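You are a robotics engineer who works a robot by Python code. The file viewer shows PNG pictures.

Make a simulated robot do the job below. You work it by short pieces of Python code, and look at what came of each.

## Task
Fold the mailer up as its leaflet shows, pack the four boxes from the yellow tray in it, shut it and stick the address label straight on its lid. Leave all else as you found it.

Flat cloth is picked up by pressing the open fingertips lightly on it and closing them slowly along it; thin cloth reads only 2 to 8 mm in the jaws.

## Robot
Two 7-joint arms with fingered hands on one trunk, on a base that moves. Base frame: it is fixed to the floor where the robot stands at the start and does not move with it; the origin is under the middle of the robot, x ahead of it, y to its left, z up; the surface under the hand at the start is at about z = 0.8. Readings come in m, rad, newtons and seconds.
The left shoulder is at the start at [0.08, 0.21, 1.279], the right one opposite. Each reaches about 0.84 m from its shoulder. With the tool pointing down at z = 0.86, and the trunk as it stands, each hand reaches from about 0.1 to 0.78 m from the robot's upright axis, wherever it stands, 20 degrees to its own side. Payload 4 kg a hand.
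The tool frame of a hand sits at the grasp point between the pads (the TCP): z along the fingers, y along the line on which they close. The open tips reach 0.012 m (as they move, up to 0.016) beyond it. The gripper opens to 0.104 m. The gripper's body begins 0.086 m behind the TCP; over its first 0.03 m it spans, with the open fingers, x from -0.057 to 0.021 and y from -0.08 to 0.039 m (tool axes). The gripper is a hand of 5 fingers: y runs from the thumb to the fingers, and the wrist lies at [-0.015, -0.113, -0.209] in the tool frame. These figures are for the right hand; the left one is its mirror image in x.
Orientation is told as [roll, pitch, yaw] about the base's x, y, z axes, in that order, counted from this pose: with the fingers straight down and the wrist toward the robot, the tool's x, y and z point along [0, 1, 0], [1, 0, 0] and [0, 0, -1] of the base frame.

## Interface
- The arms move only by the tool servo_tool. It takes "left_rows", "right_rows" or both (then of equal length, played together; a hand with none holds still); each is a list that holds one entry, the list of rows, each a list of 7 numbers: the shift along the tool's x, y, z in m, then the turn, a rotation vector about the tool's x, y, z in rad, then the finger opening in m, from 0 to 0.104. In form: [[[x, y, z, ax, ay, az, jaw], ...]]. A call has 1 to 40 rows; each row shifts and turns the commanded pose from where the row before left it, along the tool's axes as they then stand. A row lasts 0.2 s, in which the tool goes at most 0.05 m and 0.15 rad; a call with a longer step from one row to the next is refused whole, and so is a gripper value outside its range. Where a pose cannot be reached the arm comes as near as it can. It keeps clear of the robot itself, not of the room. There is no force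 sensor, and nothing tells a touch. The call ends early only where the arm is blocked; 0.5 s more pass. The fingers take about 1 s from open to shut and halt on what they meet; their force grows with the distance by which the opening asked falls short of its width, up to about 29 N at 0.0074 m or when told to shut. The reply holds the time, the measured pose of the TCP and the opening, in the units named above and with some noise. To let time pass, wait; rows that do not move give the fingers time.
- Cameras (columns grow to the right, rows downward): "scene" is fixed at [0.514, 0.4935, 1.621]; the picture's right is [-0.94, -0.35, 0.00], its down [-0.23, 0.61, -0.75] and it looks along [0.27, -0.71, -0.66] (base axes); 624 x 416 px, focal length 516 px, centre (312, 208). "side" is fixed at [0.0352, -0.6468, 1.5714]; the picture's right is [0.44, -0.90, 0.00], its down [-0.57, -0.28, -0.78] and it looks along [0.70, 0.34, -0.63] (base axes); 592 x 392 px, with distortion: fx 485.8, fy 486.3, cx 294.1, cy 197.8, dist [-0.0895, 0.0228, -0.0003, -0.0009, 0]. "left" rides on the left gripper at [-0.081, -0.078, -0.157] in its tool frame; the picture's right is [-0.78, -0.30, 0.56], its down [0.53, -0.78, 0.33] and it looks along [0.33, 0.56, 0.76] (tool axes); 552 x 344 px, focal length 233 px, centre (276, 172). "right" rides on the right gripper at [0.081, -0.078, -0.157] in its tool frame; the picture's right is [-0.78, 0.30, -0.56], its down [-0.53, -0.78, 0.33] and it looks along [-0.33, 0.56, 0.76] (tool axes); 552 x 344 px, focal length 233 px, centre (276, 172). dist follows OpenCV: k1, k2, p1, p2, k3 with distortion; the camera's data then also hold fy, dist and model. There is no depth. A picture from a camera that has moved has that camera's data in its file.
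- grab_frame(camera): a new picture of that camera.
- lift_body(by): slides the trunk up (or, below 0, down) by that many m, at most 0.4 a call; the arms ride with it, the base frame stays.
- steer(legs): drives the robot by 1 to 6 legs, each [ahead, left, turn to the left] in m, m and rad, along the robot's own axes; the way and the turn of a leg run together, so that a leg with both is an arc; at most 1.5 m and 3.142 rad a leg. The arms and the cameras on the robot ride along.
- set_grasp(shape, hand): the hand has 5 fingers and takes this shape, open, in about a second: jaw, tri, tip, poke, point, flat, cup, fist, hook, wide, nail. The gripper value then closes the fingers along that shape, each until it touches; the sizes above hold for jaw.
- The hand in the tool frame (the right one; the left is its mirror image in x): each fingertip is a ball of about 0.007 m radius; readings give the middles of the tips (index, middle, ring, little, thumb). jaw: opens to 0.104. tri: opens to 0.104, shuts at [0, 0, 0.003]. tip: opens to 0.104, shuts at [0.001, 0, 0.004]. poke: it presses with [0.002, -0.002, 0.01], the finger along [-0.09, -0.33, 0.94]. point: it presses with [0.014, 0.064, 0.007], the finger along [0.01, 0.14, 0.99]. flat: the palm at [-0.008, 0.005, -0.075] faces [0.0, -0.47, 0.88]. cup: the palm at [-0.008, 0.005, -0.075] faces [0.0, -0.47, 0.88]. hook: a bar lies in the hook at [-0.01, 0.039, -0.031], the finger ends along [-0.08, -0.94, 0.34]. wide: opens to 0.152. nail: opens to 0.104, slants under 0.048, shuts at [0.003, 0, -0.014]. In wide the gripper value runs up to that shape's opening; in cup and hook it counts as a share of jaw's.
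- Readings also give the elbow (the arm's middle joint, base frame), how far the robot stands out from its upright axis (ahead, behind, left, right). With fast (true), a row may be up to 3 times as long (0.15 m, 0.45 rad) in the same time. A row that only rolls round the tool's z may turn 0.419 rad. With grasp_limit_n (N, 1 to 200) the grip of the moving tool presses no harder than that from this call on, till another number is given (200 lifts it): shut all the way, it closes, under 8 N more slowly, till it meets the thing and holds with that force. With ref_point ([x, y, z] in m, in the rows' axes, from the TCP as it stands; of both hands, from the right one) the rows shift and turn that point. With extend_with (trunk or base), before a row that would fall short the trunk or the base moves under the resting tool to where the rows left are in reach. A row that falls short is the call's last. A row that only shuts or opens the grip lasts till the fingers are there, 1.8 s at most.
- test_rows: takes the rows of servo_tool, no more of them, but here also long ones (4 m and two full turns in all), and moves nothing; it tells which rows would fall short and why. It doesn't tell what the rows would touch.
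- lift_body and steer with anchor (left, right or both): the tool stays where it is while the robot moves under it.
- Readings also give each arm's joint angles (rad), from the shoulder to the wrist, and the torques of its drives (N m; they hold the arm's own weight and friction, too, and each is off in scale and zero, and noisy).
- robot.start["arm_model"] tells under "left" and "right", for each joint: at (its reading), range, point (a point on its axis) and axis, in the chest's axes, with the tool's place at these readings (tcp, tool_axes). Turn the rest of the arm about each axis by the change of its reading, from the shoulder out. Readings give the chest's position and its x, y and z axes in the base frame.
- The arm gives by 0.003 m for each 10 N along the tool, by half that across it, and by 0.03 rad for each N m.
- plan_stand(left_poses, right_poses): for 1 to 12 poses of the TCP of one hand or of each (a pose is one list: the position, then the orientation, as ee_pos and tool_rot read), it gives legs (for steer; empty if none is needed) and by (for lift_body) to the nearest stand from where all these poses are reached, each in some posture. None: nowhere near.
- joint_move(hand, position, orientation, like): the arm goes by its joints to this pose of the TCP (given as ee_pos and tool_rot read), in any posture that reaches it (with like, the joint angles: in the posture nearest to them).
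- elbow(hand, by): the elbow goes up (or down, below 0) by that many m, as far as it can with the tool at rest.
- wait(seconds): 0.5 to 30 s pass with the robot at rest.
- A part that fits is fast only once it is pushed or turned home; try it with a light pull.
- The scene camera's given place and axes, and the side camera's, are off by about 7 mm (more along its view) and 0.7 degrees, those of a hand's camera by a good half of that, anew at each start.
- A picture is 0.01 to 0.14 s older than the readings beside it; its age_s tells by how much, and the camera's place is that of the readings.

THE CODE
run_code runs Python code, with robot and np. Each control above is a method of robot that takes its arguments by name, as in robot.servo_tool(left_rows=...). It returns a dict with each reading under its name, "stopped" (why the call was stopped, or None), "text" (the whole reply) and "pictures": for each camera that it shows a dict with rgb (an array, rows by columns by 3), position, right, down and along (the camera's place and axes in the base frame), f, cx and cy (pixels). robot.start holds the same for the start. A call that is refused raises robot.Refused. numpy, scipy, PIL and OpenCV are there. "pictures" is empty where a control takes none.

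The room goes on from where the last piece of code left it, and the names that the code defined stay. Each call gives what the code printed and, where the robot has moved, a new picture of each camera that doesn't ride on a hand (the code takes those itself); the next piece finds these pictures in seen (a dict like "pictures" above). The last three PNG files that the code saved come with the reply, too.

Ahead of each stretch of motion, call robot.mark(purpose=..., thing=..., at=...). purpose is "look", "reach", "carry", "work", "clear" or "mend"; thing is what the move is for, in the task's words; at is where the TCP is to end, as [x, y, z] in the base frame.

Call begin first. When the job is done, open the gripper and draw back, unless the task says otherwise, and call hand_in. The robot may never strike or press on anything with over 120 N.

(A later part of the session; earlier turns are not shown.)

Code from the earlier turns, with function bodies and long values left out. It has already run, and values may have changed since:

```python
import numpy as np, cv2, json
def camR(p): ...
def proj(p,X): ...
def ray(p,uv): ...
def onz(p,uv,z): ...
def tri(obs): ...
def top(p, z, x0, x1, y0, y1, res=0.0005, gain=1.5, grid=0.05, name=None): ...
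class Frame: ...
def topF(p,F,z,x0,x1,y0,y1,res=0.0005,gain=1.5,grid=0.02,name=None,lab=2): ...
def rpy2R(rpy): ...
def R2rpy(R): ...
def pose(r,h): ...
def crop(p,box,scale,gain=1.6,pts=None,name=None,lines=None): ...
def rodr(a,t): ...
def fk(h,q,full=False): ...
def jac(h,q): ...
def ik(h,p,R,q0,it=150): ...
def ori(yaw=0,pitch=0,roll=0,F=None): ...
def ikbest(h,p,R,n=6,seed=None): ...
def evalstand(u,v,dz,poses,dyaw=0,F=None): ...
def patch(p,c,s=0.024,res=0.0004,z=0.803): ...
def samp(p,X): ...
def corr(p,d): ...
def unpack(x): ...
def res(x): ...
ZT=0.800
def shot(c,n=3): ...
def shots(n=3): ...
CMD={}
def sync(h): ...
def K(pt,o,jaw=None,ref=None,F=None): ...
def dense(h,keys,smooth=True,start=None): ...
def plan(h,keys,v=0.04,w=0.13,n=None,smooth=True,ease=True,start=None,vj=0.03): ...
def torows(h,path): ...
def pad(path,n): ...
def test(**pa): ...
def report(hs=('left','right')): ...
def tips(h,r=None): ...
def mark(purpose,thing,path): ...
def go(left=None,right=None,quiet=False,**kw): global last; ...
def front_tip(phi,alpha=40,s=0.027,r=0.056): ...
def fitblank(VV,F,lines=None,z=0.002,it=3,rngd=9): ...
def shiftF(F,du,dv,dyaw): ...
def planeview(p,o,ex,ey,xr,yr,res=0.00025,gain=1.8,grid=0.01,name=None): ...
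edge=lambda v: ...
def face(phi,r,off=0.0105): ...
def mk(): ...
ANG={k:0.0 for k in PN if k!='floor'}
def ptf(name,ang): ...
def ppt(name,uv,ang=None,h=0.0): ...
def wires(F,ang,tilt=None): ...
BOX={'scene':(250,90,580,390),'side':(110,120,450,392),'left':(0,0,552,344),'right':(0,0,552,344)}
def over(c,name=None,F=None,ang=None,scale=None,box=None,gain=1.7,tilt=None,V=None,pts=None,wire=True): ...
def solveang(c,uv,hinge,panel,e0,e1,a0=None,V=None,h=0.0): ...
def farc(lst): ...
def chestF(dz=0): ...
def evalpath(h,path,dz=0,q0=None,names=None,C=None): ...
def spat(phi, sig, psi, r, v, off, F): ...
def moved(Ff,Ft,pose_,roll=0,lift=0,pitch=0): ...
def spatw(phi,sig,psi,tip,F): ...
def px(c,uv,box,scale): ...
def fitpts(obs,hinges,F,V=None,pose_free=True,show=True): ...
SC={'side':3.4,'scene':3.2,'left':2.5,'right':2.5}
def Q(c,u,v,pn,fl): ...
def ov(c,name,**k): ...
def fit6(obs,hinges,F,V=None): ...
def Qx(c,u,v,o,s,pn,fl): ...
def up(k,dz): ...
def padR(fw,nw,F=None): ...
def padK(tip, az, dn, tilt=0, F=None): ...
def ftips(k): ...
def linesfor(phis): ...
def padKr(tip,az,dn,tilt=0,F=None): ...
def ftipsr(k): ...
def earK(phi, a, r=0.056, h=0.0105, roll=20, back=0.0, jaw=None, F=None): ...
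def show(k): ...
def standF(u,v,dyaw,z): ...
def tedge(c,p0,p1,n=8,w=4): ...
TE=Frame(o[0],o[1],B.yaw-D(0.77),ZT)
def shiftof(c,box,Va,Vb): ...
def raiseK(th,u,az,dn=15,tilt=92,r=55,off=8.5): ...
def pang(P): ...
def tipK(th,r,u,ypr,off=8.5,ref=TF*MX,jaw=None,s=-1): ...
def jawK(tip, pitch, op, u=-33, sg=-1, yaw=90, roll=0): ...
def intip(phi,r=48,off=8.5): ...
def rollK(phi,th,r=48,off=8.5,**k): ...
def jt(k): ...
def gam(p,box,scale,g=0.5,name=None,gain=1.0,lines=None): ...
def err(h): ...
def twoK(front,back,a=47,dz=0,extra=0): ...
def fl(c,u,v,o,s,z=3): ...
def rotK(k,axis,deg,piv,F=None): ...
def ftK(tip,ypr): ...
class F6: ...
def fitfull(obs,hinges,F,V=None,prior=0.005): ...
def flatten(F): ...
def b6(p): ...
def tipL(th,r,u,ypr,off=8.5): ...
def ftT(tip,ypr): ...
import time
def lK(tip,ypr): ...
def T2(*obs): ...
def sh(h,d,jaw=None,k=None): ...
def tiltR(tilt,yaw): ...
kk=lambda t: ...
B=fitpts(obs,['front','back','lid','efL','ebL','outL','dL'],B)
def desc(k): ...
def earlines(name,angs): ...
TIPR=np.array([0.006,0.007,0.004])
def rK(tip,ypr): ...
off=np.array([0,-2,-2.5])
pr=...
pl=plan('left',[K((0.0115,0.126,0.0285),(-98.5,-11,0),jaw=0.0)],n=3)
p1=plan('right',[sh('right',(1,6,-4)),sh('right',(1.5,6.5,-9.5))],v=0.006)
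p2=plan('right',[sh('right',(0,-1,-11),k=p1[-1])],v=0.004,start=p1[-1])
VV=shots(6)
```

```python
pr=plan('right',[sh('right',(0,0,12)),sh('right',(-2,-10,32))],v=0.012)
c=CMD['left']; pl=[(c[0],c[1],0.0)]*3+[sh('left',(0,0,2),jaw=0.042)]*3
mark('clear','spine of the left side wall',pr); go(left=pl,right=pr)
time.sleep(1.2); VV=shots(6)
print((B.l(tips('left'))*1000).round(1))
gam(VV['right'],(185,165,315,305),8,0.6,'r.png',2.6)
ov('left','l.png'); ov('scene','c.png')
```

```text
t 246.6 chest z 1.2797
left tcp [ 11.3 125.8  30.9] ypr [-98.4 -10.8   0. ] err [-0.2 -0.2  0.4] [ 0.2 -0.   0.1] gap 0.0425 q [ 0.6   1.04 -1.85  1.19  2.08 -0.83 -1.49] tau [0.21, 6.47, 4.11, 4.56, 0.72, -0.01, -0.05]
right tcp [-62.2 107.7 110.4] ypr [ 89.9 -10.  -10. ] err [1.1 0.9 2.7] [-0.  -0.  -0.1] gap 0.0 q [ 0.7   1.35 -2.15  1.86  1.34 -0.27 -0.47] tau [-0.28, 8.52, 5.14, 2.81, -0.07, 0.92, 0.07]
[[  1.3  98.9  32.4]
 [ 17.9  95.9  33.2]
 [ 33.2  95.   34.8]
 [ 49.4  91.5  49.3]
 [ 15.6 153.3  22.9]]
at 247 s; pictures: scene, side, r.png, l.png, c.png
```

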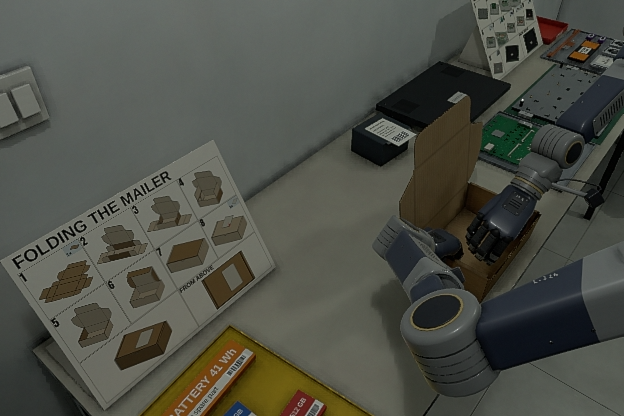

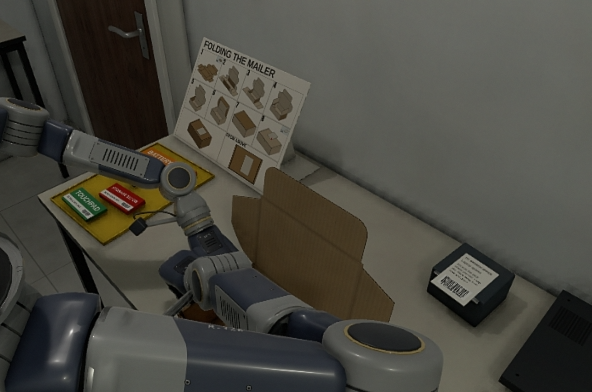

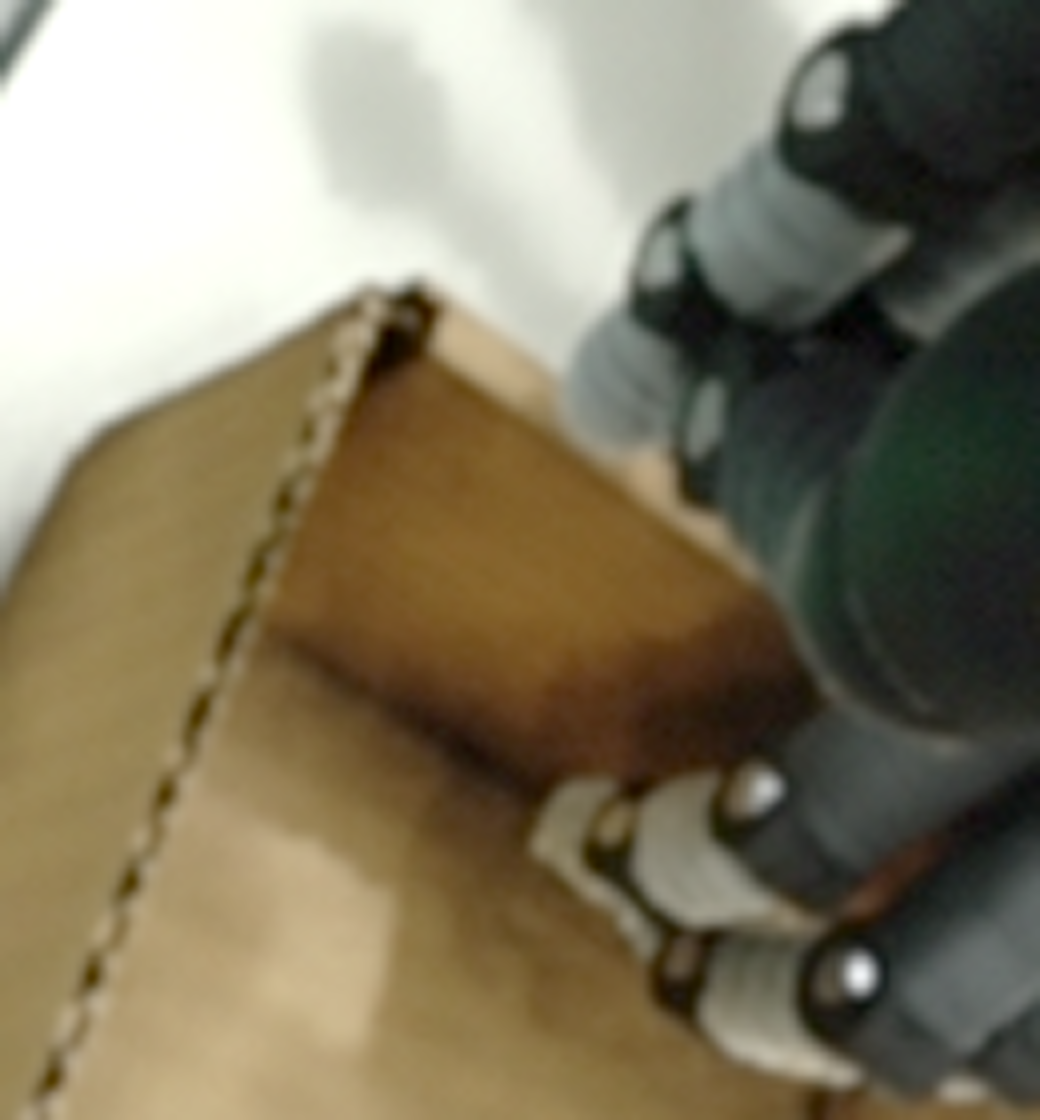

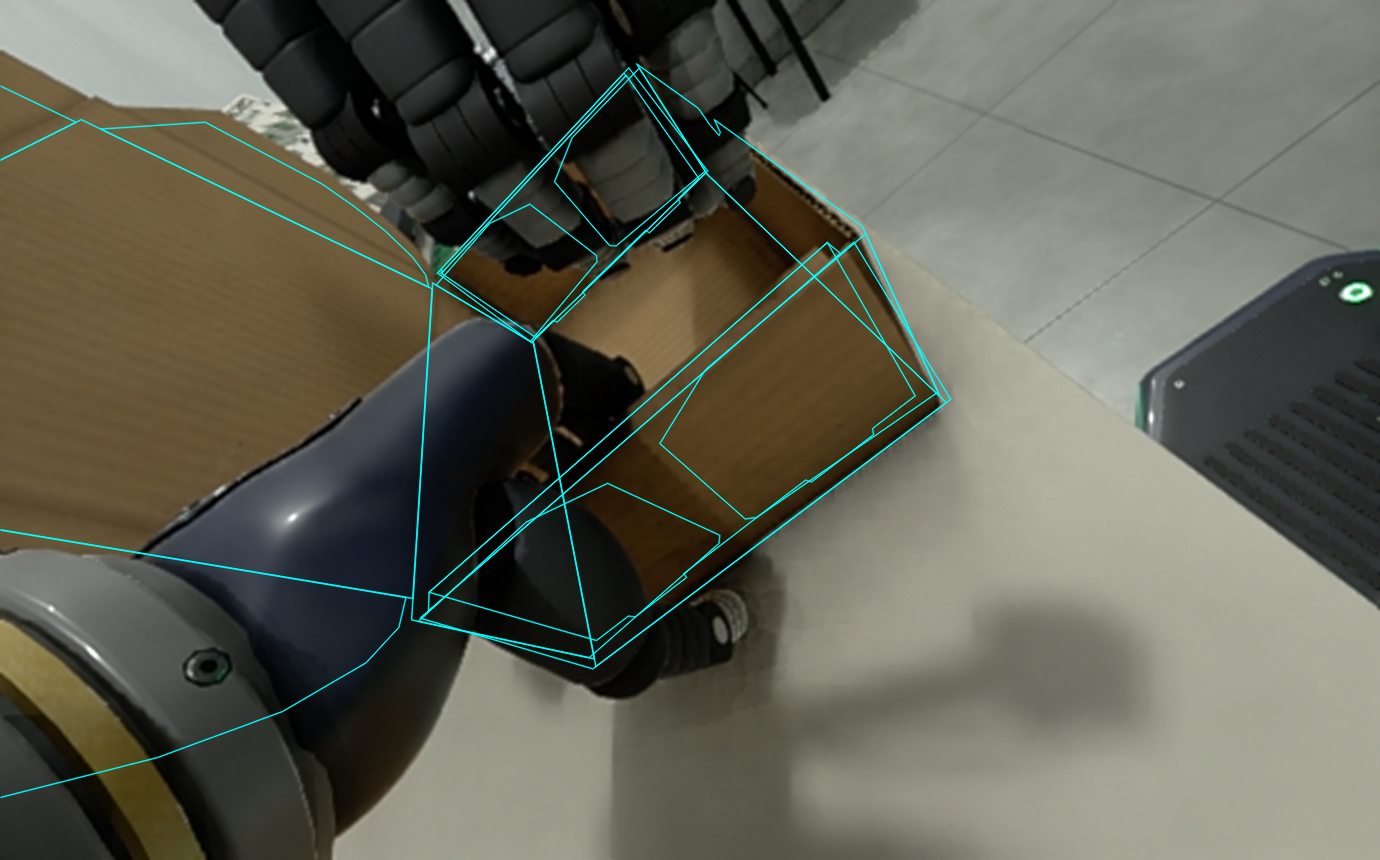

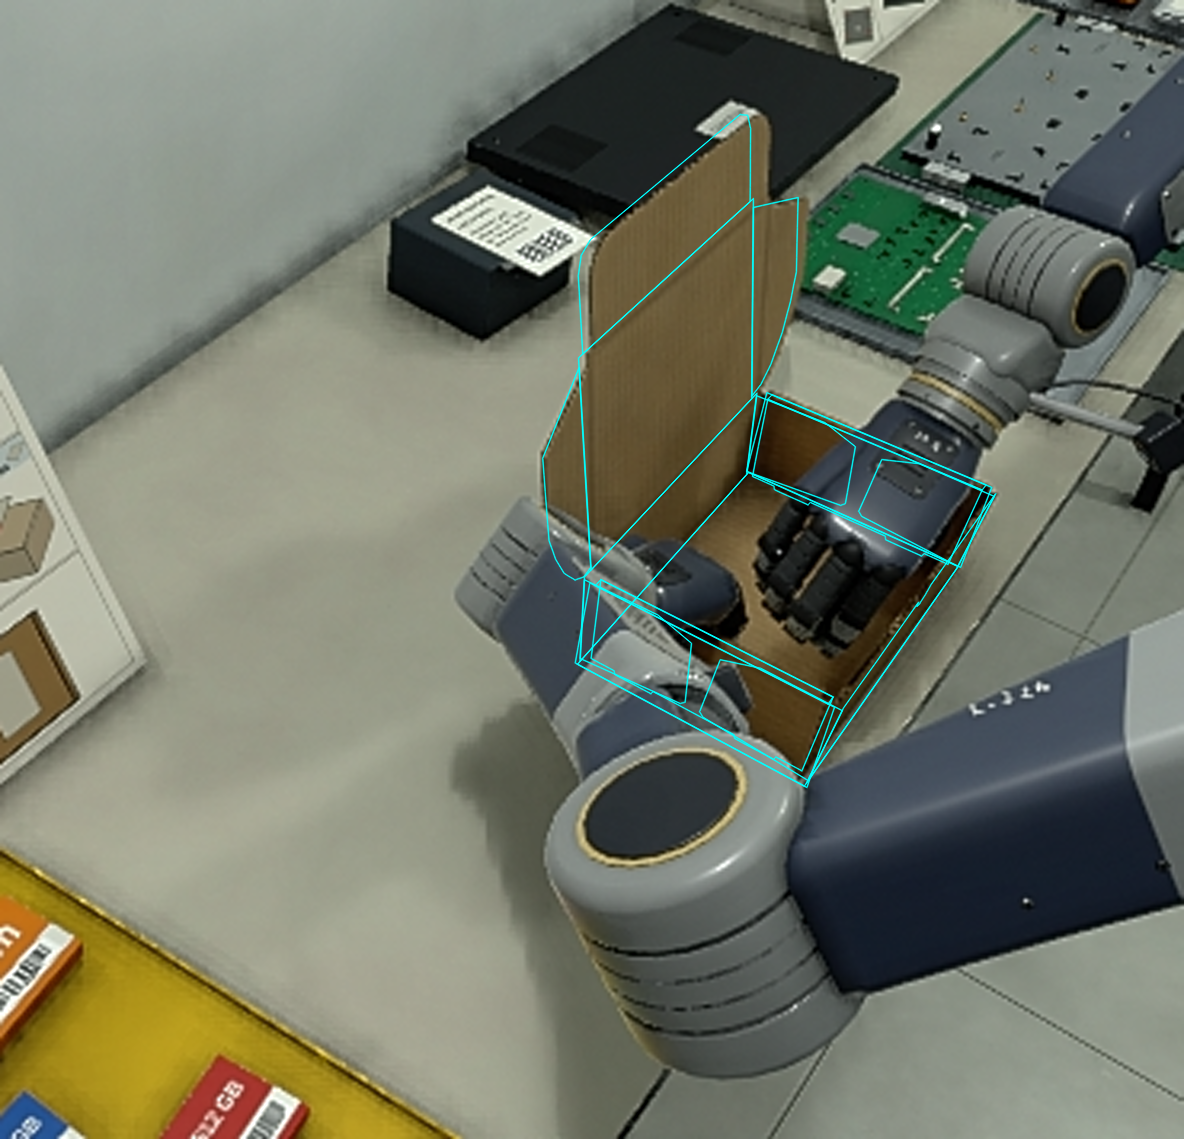

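```python
def tl(c,u,v,z,o=None,s=None):
    o=BOX[c][:2] if o is None else o; s=s or SC[c]
    return (TE.l(onz(VV[c],np.array([u,v])/s+o,ZT+z/1000))*1000).round(1)[:2]
IT={'bat':[(258,322),(302,295),(466,383),(414,412)],'mem':[(184,372),(224,345),(307,394),(254,420)],'sto':[(134,452),(188,420),(289,478),(229,513)],'tp':[(8,467),(62,433),(159,503),(94,538)]}
for n,P in IT.items():
    X=np.array([tl('side',*p,16) for p in P]); d=(X[0]+X[1]-X[2]-X[3])/2; w=(X[1]+X[2]-X[0]-X[3])/2
    print(n,X.mean(0).round(),'len',np.linalg.norm(d).round(),'wid',abs(np.cross(d/np.linalg.norm(d),w)).round(),'yaw',np.degrees(np.arctan2(-d[0],d[1])).round(1))
print('leaflet foot',tl('side',388,250,0),tl('side',700,455,0),tl('scene',147,660,0))
print('tray',tl('side',332,283,12),tl('side',526,392,12),tl('side',150,622,12))
gam(VV['right'],(185,165,315,305),8,0.6,'r.png',2.6,lines=wires(B,ANG))
gam(VV['scene'],(130,310,380,416),5,0.8,'c.png',1.6)
```

```text
bat [306. 620.] len 198.0 wid 49.0 yaw 6.7
mem [219. 649.] len 101.0 wid 44.0 yaw 5.8
sto [149. 574.] len 116.0 wid 50.0 yaw 8.6
tp [ 70. 622.] len 125.0 wid 50.0 yaw 5.5
leaflet foot [422.6 756. ] [424.9 344.6] [415.5 318.4]
tray [349.3 727.3] [371.9 485.4] [ 39.7 458.3]
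at 247 s; pictures: r.png, c.png
```

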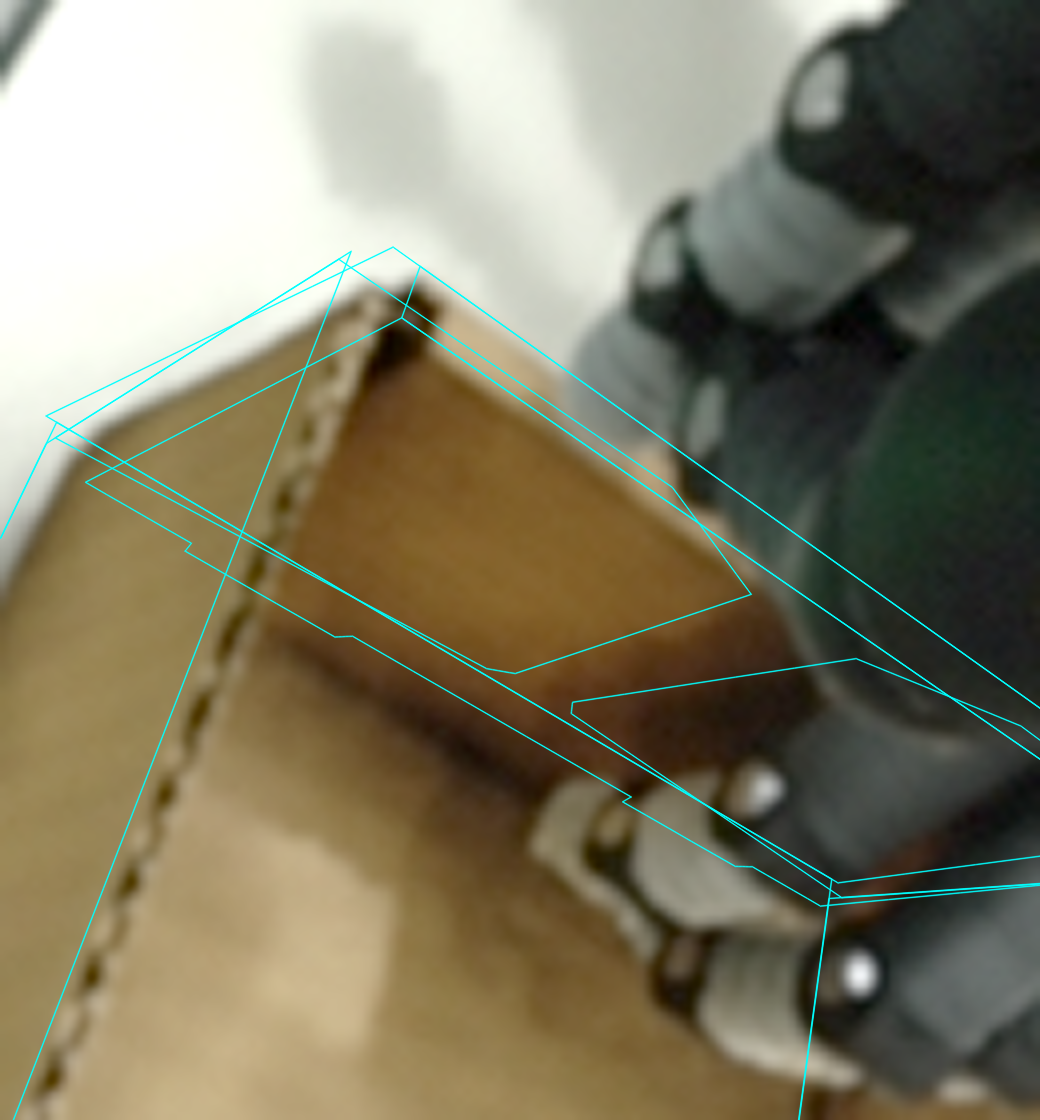

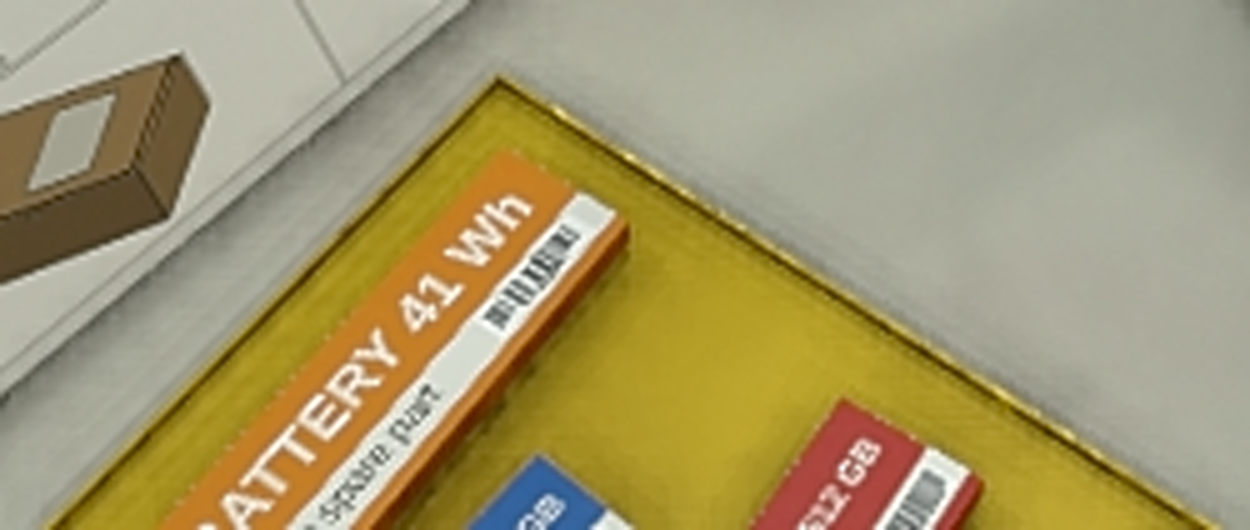

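```python
def T(p,ypr,jaw=None,ref=None): return K(np.array(p)/1000,ypr,jaw=jaw,F=TE,ref=ref)
def Bk(p,ypr,jaw=None,ref=None): return K(np.array(p)/1000,ypr,jaw=jaw,ref=ref)
pl=[sh('left',(0,0,0))]+plan('left',[Bk((11,126,70),(-97,-10,0),0.044),Bk((6,132,108),(-93,-10,0),0.046),Bk((0,200,132),(-80,-8,0),0.052),T((135,340,135),(-52,-5,0),0.06),T((225,525,122),(-12,-2,0),0.068),T((298,616,85),(6.5,0,0),0.072)],v=0.045,w=0.13)
pr=plan('right',[Bk((-66,60,130),(88,-11,-7),0.0),Bk((-58,-90,148),(82,-15,-2),0.02),Bk((-30,-240,150),(75,-20,0),0.04)],v=0.04)
test(left=pl,right=pr)
mark('reach','battery box in the yellow tray',pl); go(left=pl,right=pr)
time.sleep(0.6); VV=shots(4)
ov('side','s.png'); ov('scene','c.png'); gam(VV['left'],(0,0,552,344),2.5,0.8,'l.png',1.4)
```

```text
left 18 every row is in reach
right 10 every row is in reach
t 250.9 chest z 1.2801
left tcp [197.2 601.3  84. ] ypr [ 5.6  0.1 -0.1] err [ 1.3 -0.9 -1. ] [-0.1  0.1  0.1] gap 0.0697 q [ 0.93  1.43 -2.17  0.74  2.12 -0.43 -0.26] tau [0.14, 10.3, 2.74, -1.49, -0.05, 0.99, -0.02]
right tcp [ -29.6 -237.2  150.6] ypr [ 74.9 -19.8   0.1] err [0.4 2.8 0.6] [-0.2  0.1 -0.1] gap 0.0402 q [ 1.49  1.26 -1.78  1.28  2.35 -1.33 -1.76] tau [-0.97, 11.07, 5.1, 1.47, 1.03, -0.2, 0.04]
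at 251 s; pictures: scene, side, s.png, c.png, l.png
```

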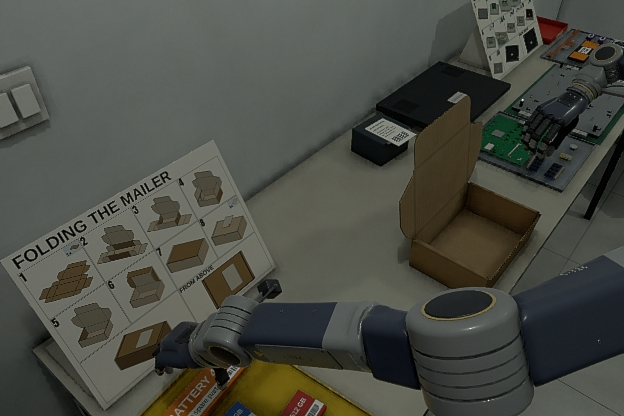

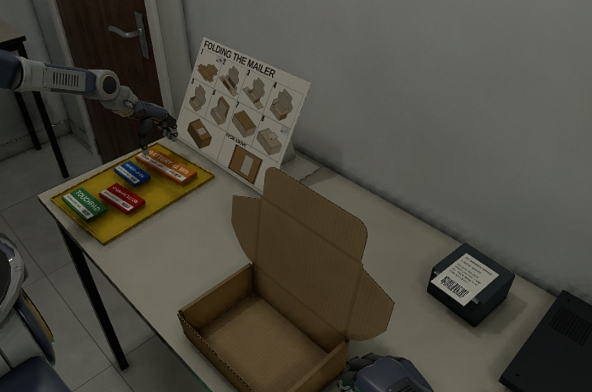

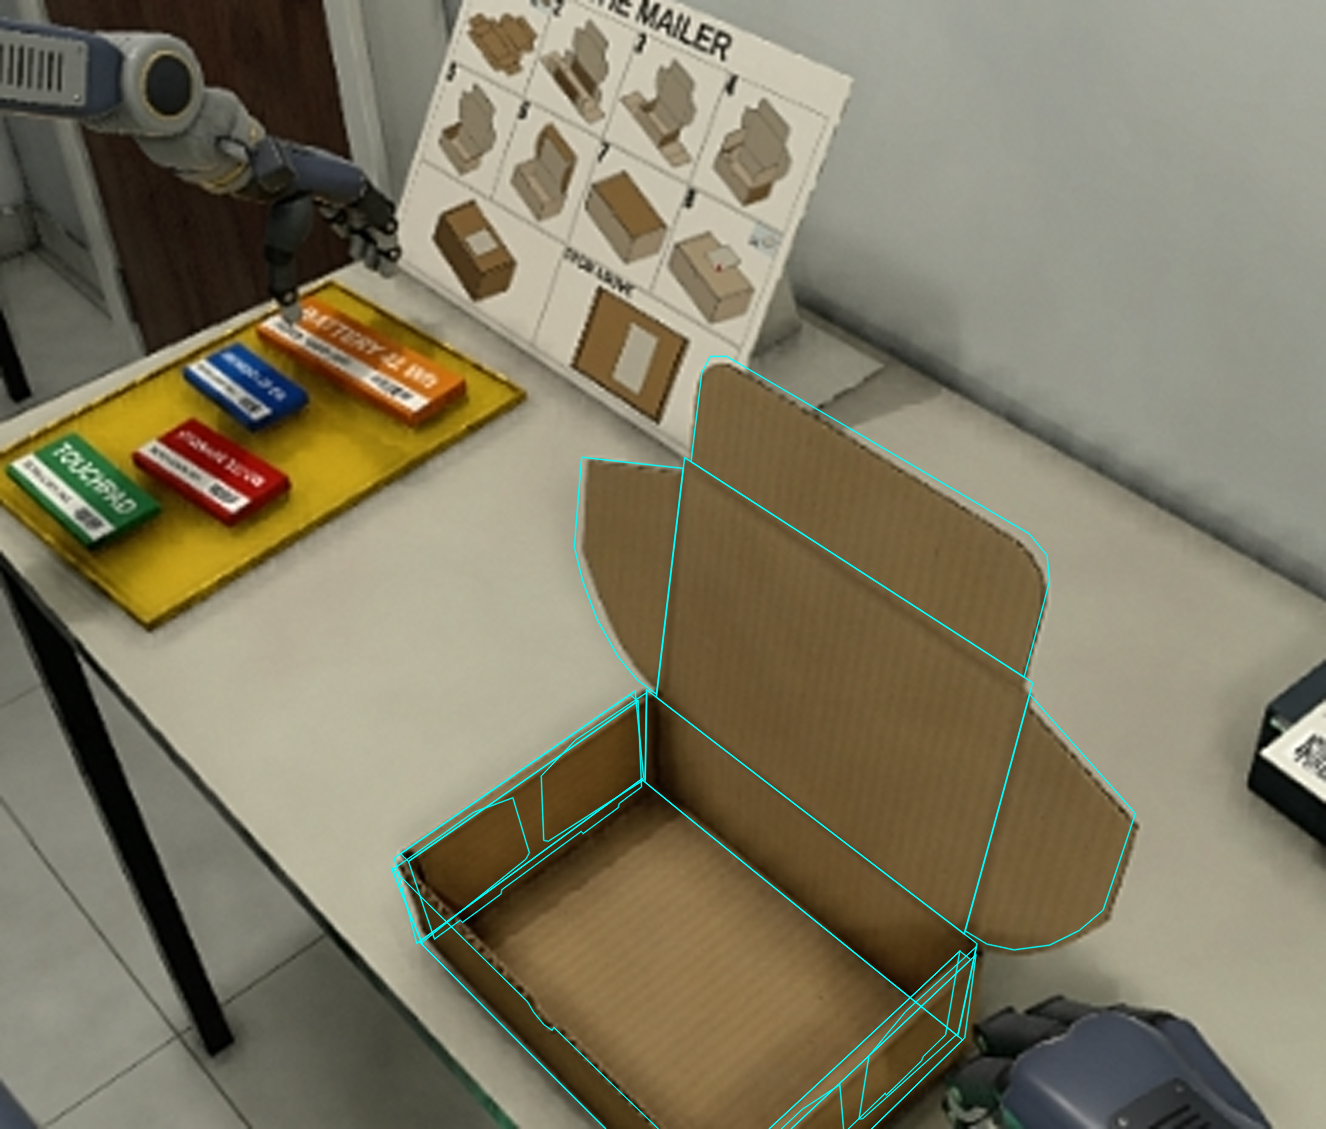

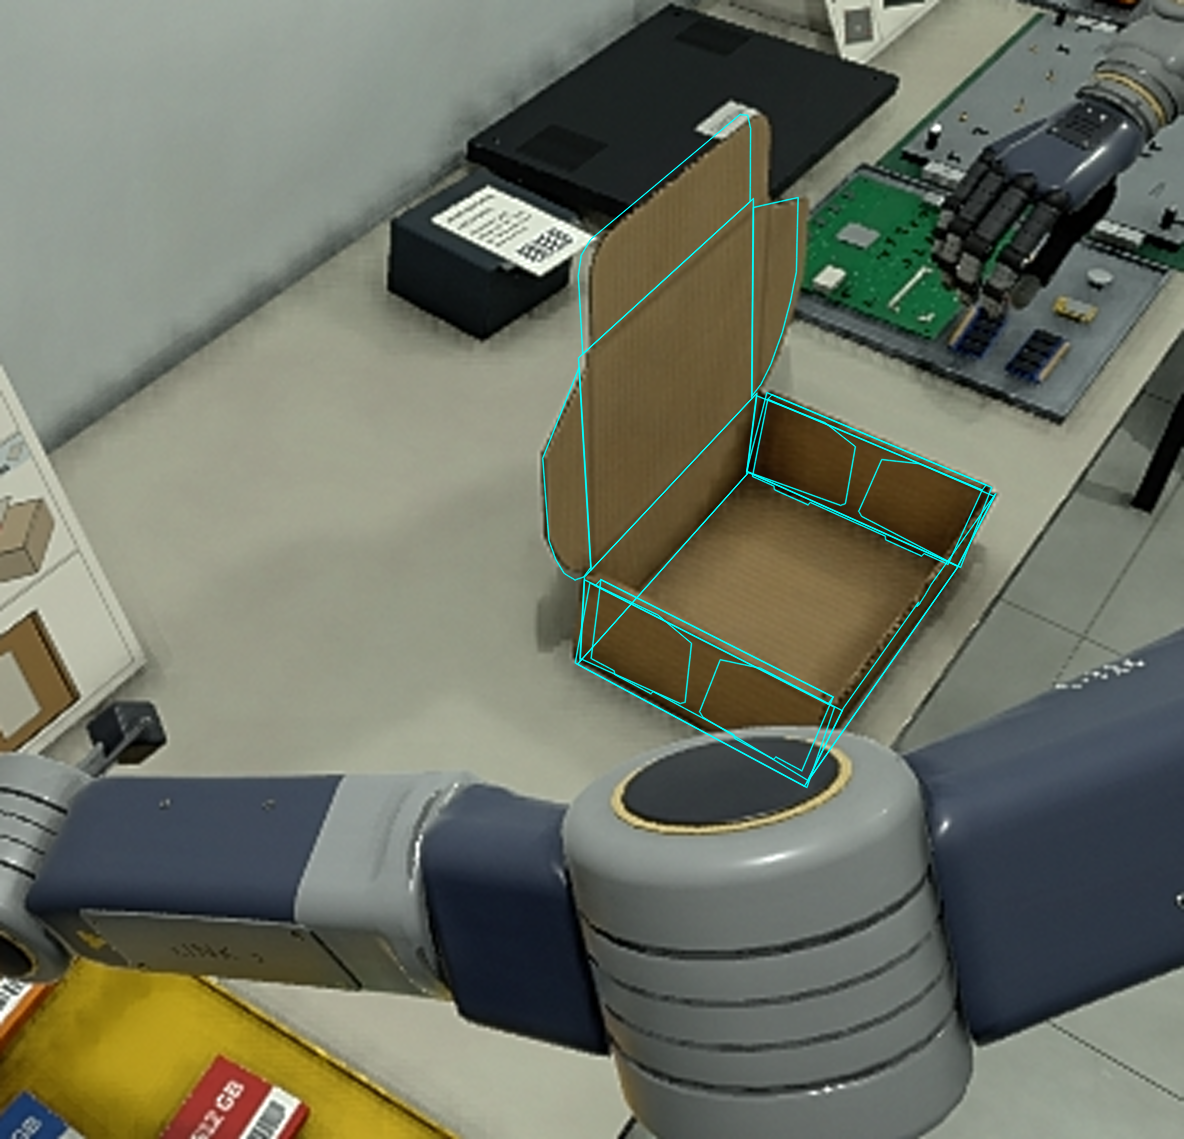

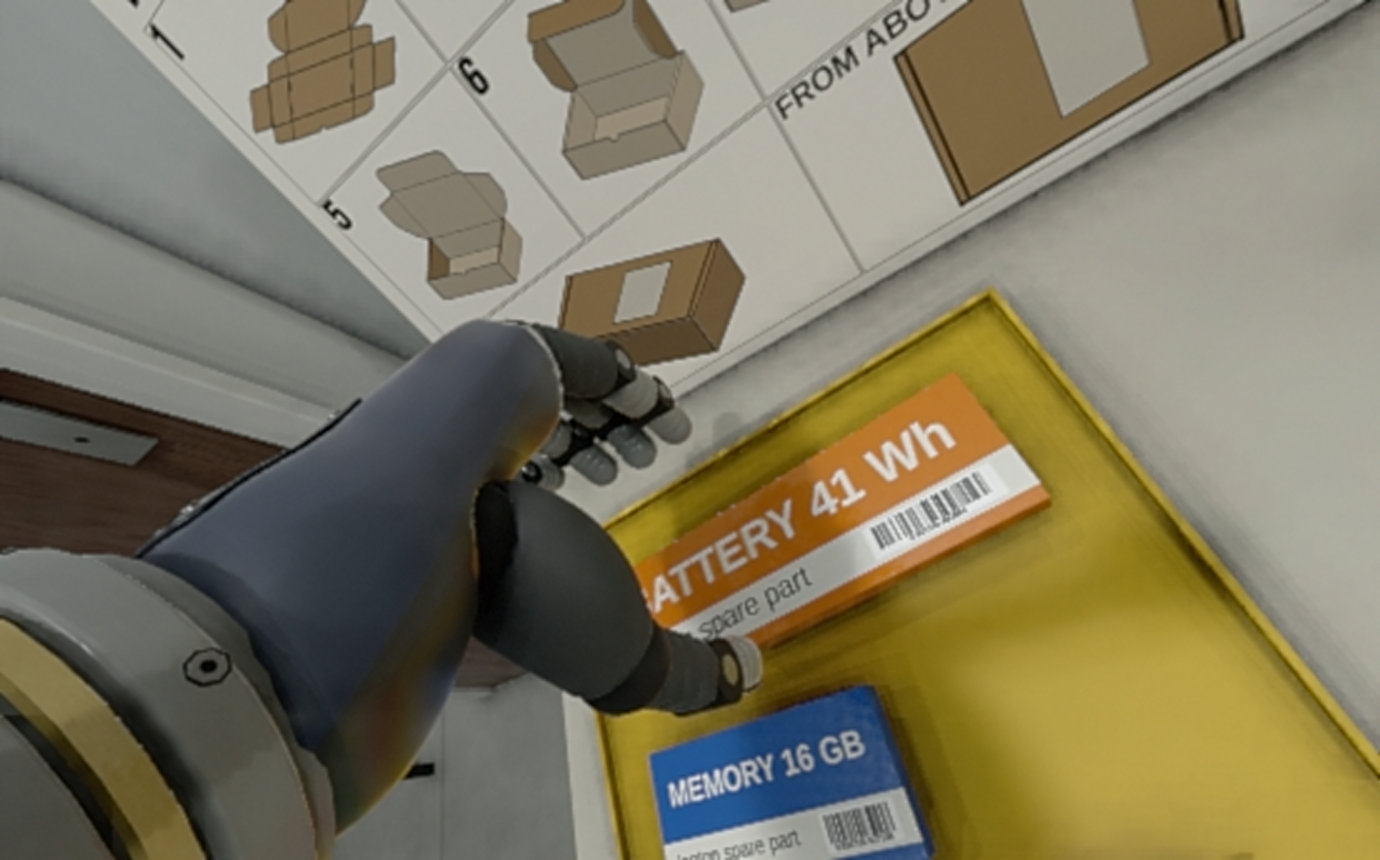

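```python
def TT(*obs,F=None):
    X,e=tri([(VV[c],np.array(uv,float)) for c,uv in obs]); return ((F or TE).l(X)*1000).round(1),np.round(np.array(e)*1000,1)
S=lambda u,v:('side',(u/3.4+60,v/3.4+60)); L=lambda u,v:('left',(u/2.5,v/2.5)); Rr=lambda u,v:('right',(u/2.5,v/2.5)); Sc=lambda u,v:('scene',(u/3.2+230,v/3.2+60))
print('bat BR',TT(L(953,372),S(466,383))); print('bat FR',TT(L(1041,484),S(414,412))); print('bat FRb',TT(L(1052,501),S(414,424)))
print('mem BL',TT(L(650,757),S(224,345))); print('mem BR',TT(L(872,686),S(307,394))); print('tray',TT(L(990,290),S(526,392)))
for z in (14,17):
    print(z,[tl('left',u,v,z,(0,0),2.5) for u,v in [(953,372),(1041,484),(640,563),(740,637),(650,757),(872,686)]])
gam(VV['side'],(55,135,225,250),8,0.8,'s.png',1.6)
gam(VV['left'],(330,120,450,230),10,0.8,'l.png',1.4)
```

```text
bat BR (array([342.5, 520.8,  18.2]), array([0.8, 0.8]))
bat FR (array([289.5, 513.6,  21.8]), array([0.2, 0.2]))
bat FRb (array([286.2, 512.6,  12.3]), array([0.7, 0.7]))
mem BL (array([238.8, 702.7,  13.3]), array([5.2, 5.2]))
mem BR (array([244.8, 592.2,  20.7]), array([0.5, 0.5]))
tray (array([376.8, 493.1,   5.4]), array([0.1, 0.1]))
14 [array([345.5, 520.6]), array([291.8, 513.2]), array([325.7, 686. ]), array([276.9, 641.7]), array([242.5, 697.8]), array([245.7, 594.1])]
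17 [array([344. , 520.7]), array([291. , 513.4]), array([324.4, 683.8]), array([276.3, 640.1]), array([242.4, 695.5]), array([245.5, 593.1])]
at 251 s; pictures: s.png, l.png
```

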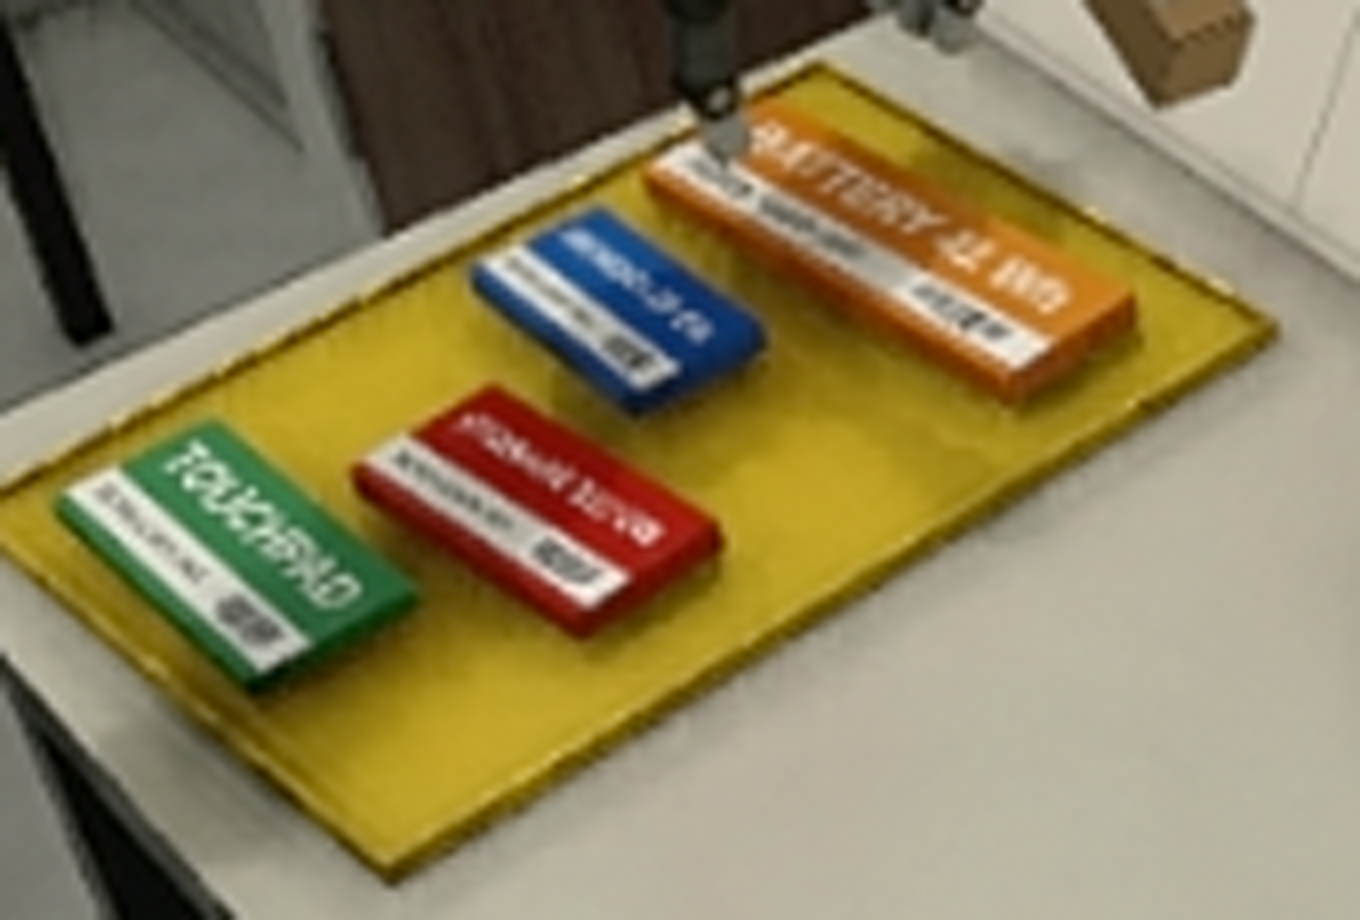

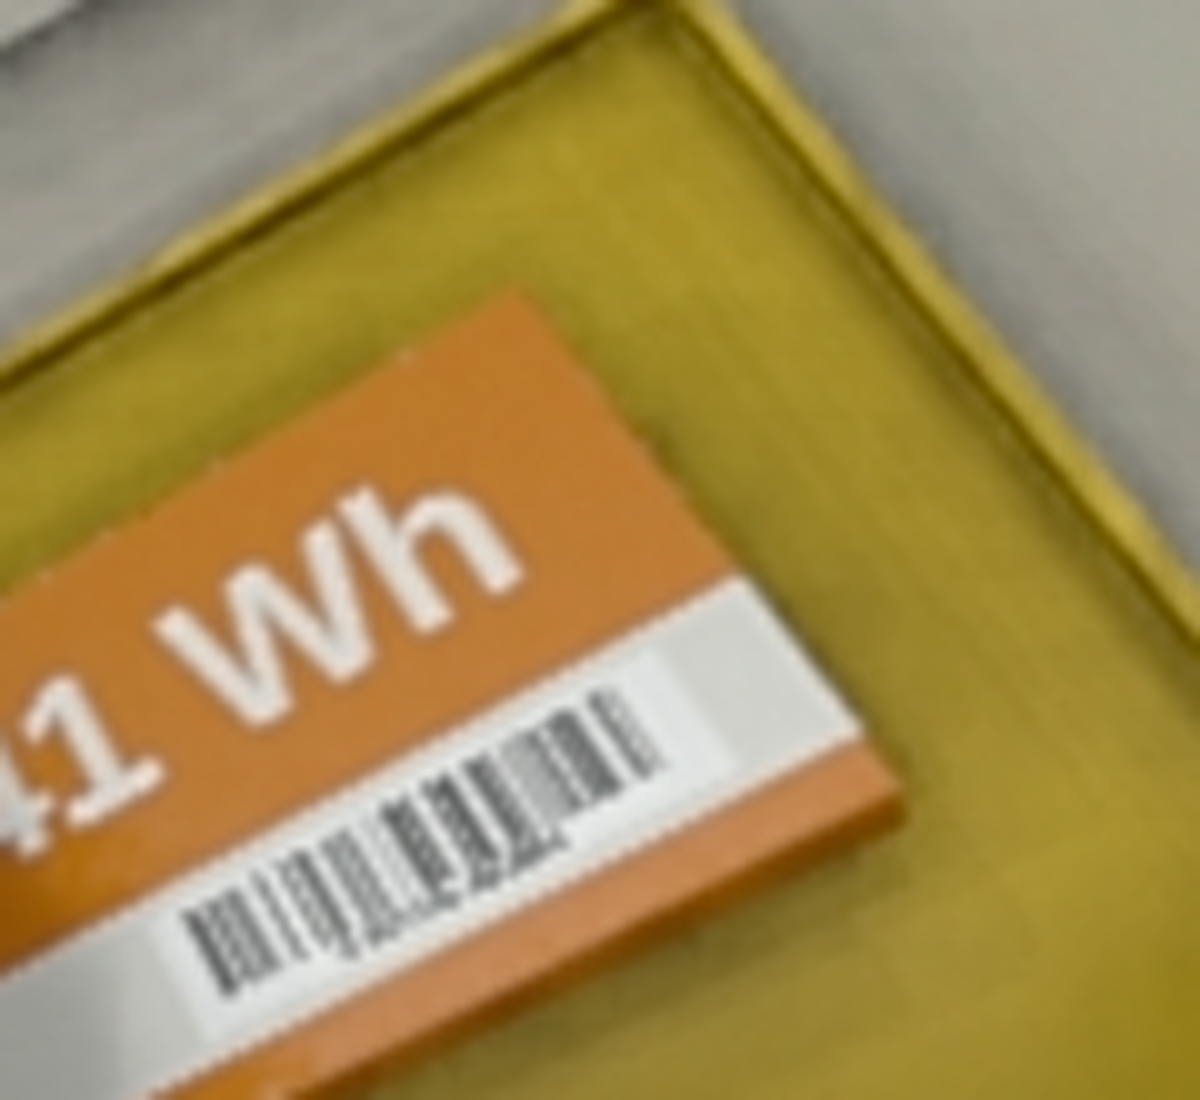

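```python
S8=lambda u,v:('side',(u/8+55,v/8+135))
print('bat BR',TT(('left',(381.5,148.5)),S8(1134,292))); print('bat FR',TT(('left',(420,198.5)),S8(1008,376))); print('bat FRb',TT(('left',(420.5,202.5)),S8(1008,402)))
print('mem BR',TT(L(872,686),S8(768,325)),'BL',TT(L(650,757),S8(595,207)))
IT={'bat':[(645,175),(762,100),(1134,292),(1008,376)],'mem':[(472,272),(595,207),(768,325),(640,395)],'sto':[(353,472),(494,383),(722,525),(582,615)],'tp':[(55,502),(212,418),(420,592),(250,678)]}
HB={'bat':(1008,402),'mem':(640,415),'sto':(582,638),'tp':(252,696)}
for n,P in IT.items():
    # height from the bottom corner on the tray floor (z=3)
    b=tl('side',*HB[n],3,(55,135),8); zs=np.arange(5,30,0.25); z=zs[np.argmin([np.linalg.norm(tl('side',*P[3],z,(55,135),8)-b) for z in zs])]
    X=np.array([tl('side',*p,z,(55,135),8) for p in P]); d=(X[0]+X[1]-X[2]-X[3])/2; w=(X[1]+X[2]-X[0]-X[3])/2
    print(n,'top z',z,X.mean(0).round(),'len',np.linalg.norm(d).round(),'wid',abs(np.cross(d/np.linalg.norm(d),w)).round(),'yaw',np.degrees(np.arctan2(-d[0],d[1])).round(1),X[2],X[3])
for z in (16,19): print(z,tl('left',381.5,148.5,z,(0,0),1),tl('left',420,198.5,z,(0,0),1),tl('left',640,563,z,(0,0),2.5),tl('left',360,229.5,z,(0,0),1))
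```

```text
bat BR (array([341.3, 520.4,  22.2]), array([0.2, 0.2]))
bat FR (array([285.7, 512.8,  21.2]), array([0.6, 0.6]))
bat FRb (array([284.7, 513.7,  11. ]), array([0.4, 0.4]))
mem BR (array([245.6, 591.6,  21.4]), array([0.4, 0.4])) BL (array([241.6, 694.7,  19.1]), array([1., 1.]))
bat top z 13.0 [307. 621.] len 190.0 wid 56.0 yaw 7.7 [347.6 531.5] [291.6 522.7]
mem top z 10.5 [224. 655.] len 102.0 wid 50.0 yaw 3.4 [252.4 605.6] [202.3 602.2]
sto top z 11.5 [151. 578.] len 117.0 wid 55.0 yaw 8.0 [186.  523.9] [132.9 516.6]
tp top z 9.5 [ 72. 627.] len 126.0 wid 56.0 yaw 3.2 [103.4 564. ] [ 47.2 564.2]
16 [344.6 520.3] [286.3 512.8] [324.8 684.6] [278.9 569.3]
19 [343.1 520.3] [285.6 512.9] [323.6 682.4] [278.2 568.7]
at 251 s; pictures: none, as the robot has not moved
```

```python
C5=lambda u,v:('scene',(u/5+130,v/5+310))
for n,l,s,c in [('BR',(381.5,148.5),S8(1134,292),C5(507,149)),('FR',(420,198.5),S8(1008,376),C5(628,220)),('FRb',(420.5,202.5),S8(1008,402),C5(628,252)),('tray',(396,116),S8(1275,322),C5(498,72)),('memBR',(348.8,274.4),S8(768,325),C5(540,455))]:
    print(n,'L+scene',TT(('left',l),c),'side+scene',TT(s,c),'all',TT(('left',l),s,c))
print('sto BR',TT(S8(722,525),C5(845,397)),'FR',TT(S8(582,615),C5(982,483)))
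print('leaflet corner',TT(S(716,452),Sc(147,660)))
print('box corners',TT(S(650,692),Sc(586,577),F=B))
gam(VV['scene'],(200,330,380,416),7,0.8,'c.png',1.6)
```

```text
BR L+scene (array([337.4, 520.3,  28.3]), array([0.9, 0.9])) side+scene (array([339.5, 518.3,  23.7]), array([0.4, 0.4])) all (array([340. , 519.2,  23.5]), array([1.4, 0.4, 1.2]))
FR L+scene (array([283.2, 513. ,  26.7]), array([0.6, 0.6])) side+scene (array([285.1, 510.9,  22.7]), array([0.3, 0.3])) all (array([285. , 511.8,  22.4]), array([1.3, 0.7, 0.9]))
FRb L+scene (array([285.2, 513.2,   4.7]), array([0.6, 0.6])) side+scene (array([284. , 514.5,   9.6]), array([1.6, 1.6])) all (array([284.2, 514.2,   9.7]), array([0.5, 1.5, 1.8]))
tray L+scene (array([369.5, 494.6,  18. ]), array([0.5, 0.5])) side+scene (array([375. , 490.6,   8.6]), array([0.8, 0.8])) all (array([375.3, 491.8,   8. ]), array([1.6, 0.8, 1.6]))
memBR L+scene (array([245.5, 592.4,  19.7]), array([0.2, 0.2])) side+scene (array([246. , 592.5,  20.2]), array([0.6, 0.6])) all (array([245.7, 592.3,  20.3]), array([0.5, 0.8, 0.4]))
sto BR (array([181.2, 512.4,  21. ]), array([0., 0.])) FR (array([128. , 506.1,  20. ]), array([1.1, 1.1]))
leaflet corner (array([415.9, 323.2,  12.8]), array([7.3, 7.3]))
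box corners (array([ 88.9, 120.1,  74.6]), array([0.6, 0.6]))
at 251 s; pictures: c.png
```

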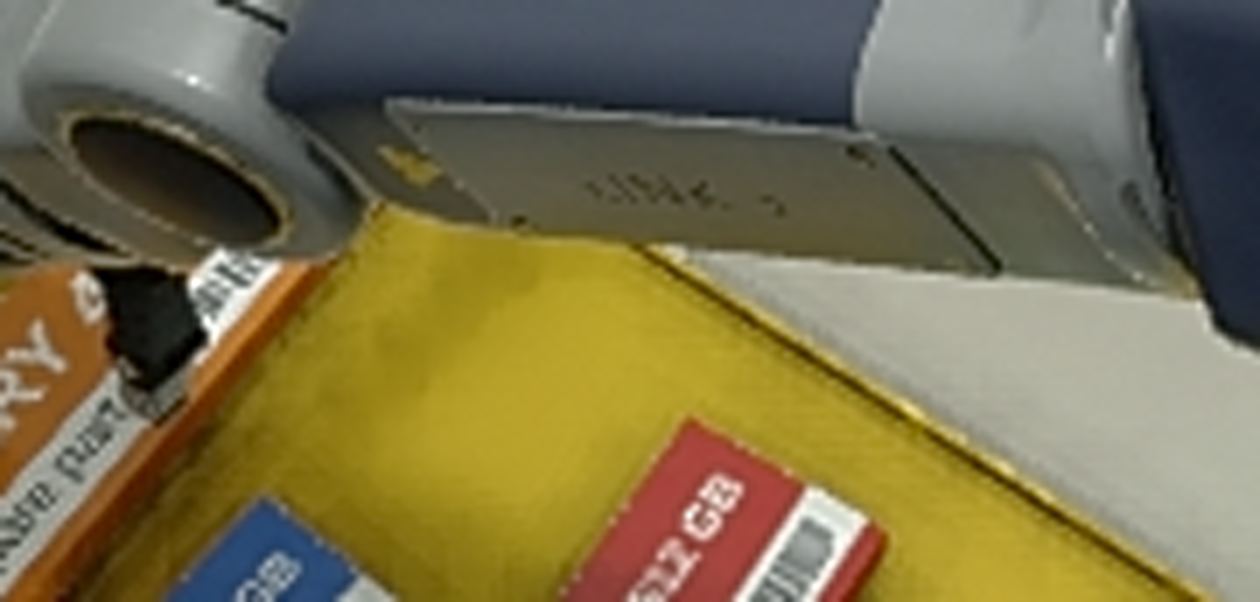

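```python
kg=T((301.3,609,19),(7.2,0,0),0.067)
pl=plan('left',[T((301.3,609.5,45),(7.2,0,0),0.067),kg],v=0.02)
test(left=pl); mark('reach','battery box in the yellow tray',pl); go(left=pl)
time.sleep(0.5); VV=shots(3); print((TE.l(tips('left'))*1000).round(1))
gam(VV['left'],(180,90,460,330),4.5,0.8,'l.png',1.5); gam(VV['side'],(105,115,225,215),10,0.8,'s.png',1.6)
```

```text
left 5 every row is in reach
t 252.4 chest z 1.2801
left tcp [199.7 596.4  18. ] ypr [6.  0.2 0.1] err [ 0.6  1.2 -1. ] [ 0.   0.2 -0.2] gap 0.0663 q [ 0.85  1.23 -2.06  0.52  2.11 -0.41 -0.41] tau [0.12, 10.44, 2.5, -0.44, -0.11, 0.97, -0.03]
right tcp [ -29.5 -237.2  150.6] ypr [ 74.9 -19.8   0.1] err [0.5 2.8 0.6] [-0.2  0.1 -0.1] gap 0.0402 q [ 1.49  1.26 -1.78  1.28  2.35 -1.33 -1.76] tau [-0.45, 11.41, 5.14, 1.74, 1.03, -0.23, 0.03]
[[342.7 609.3  13.5]
 [340.9 625.5  15.2]
 [339.1 642.7  18.9]
 [337.5 656.5  31. ]
 [261.1 605.4  15. ]]
at 252 s; pictures: scene, side, l.png, s.png
```

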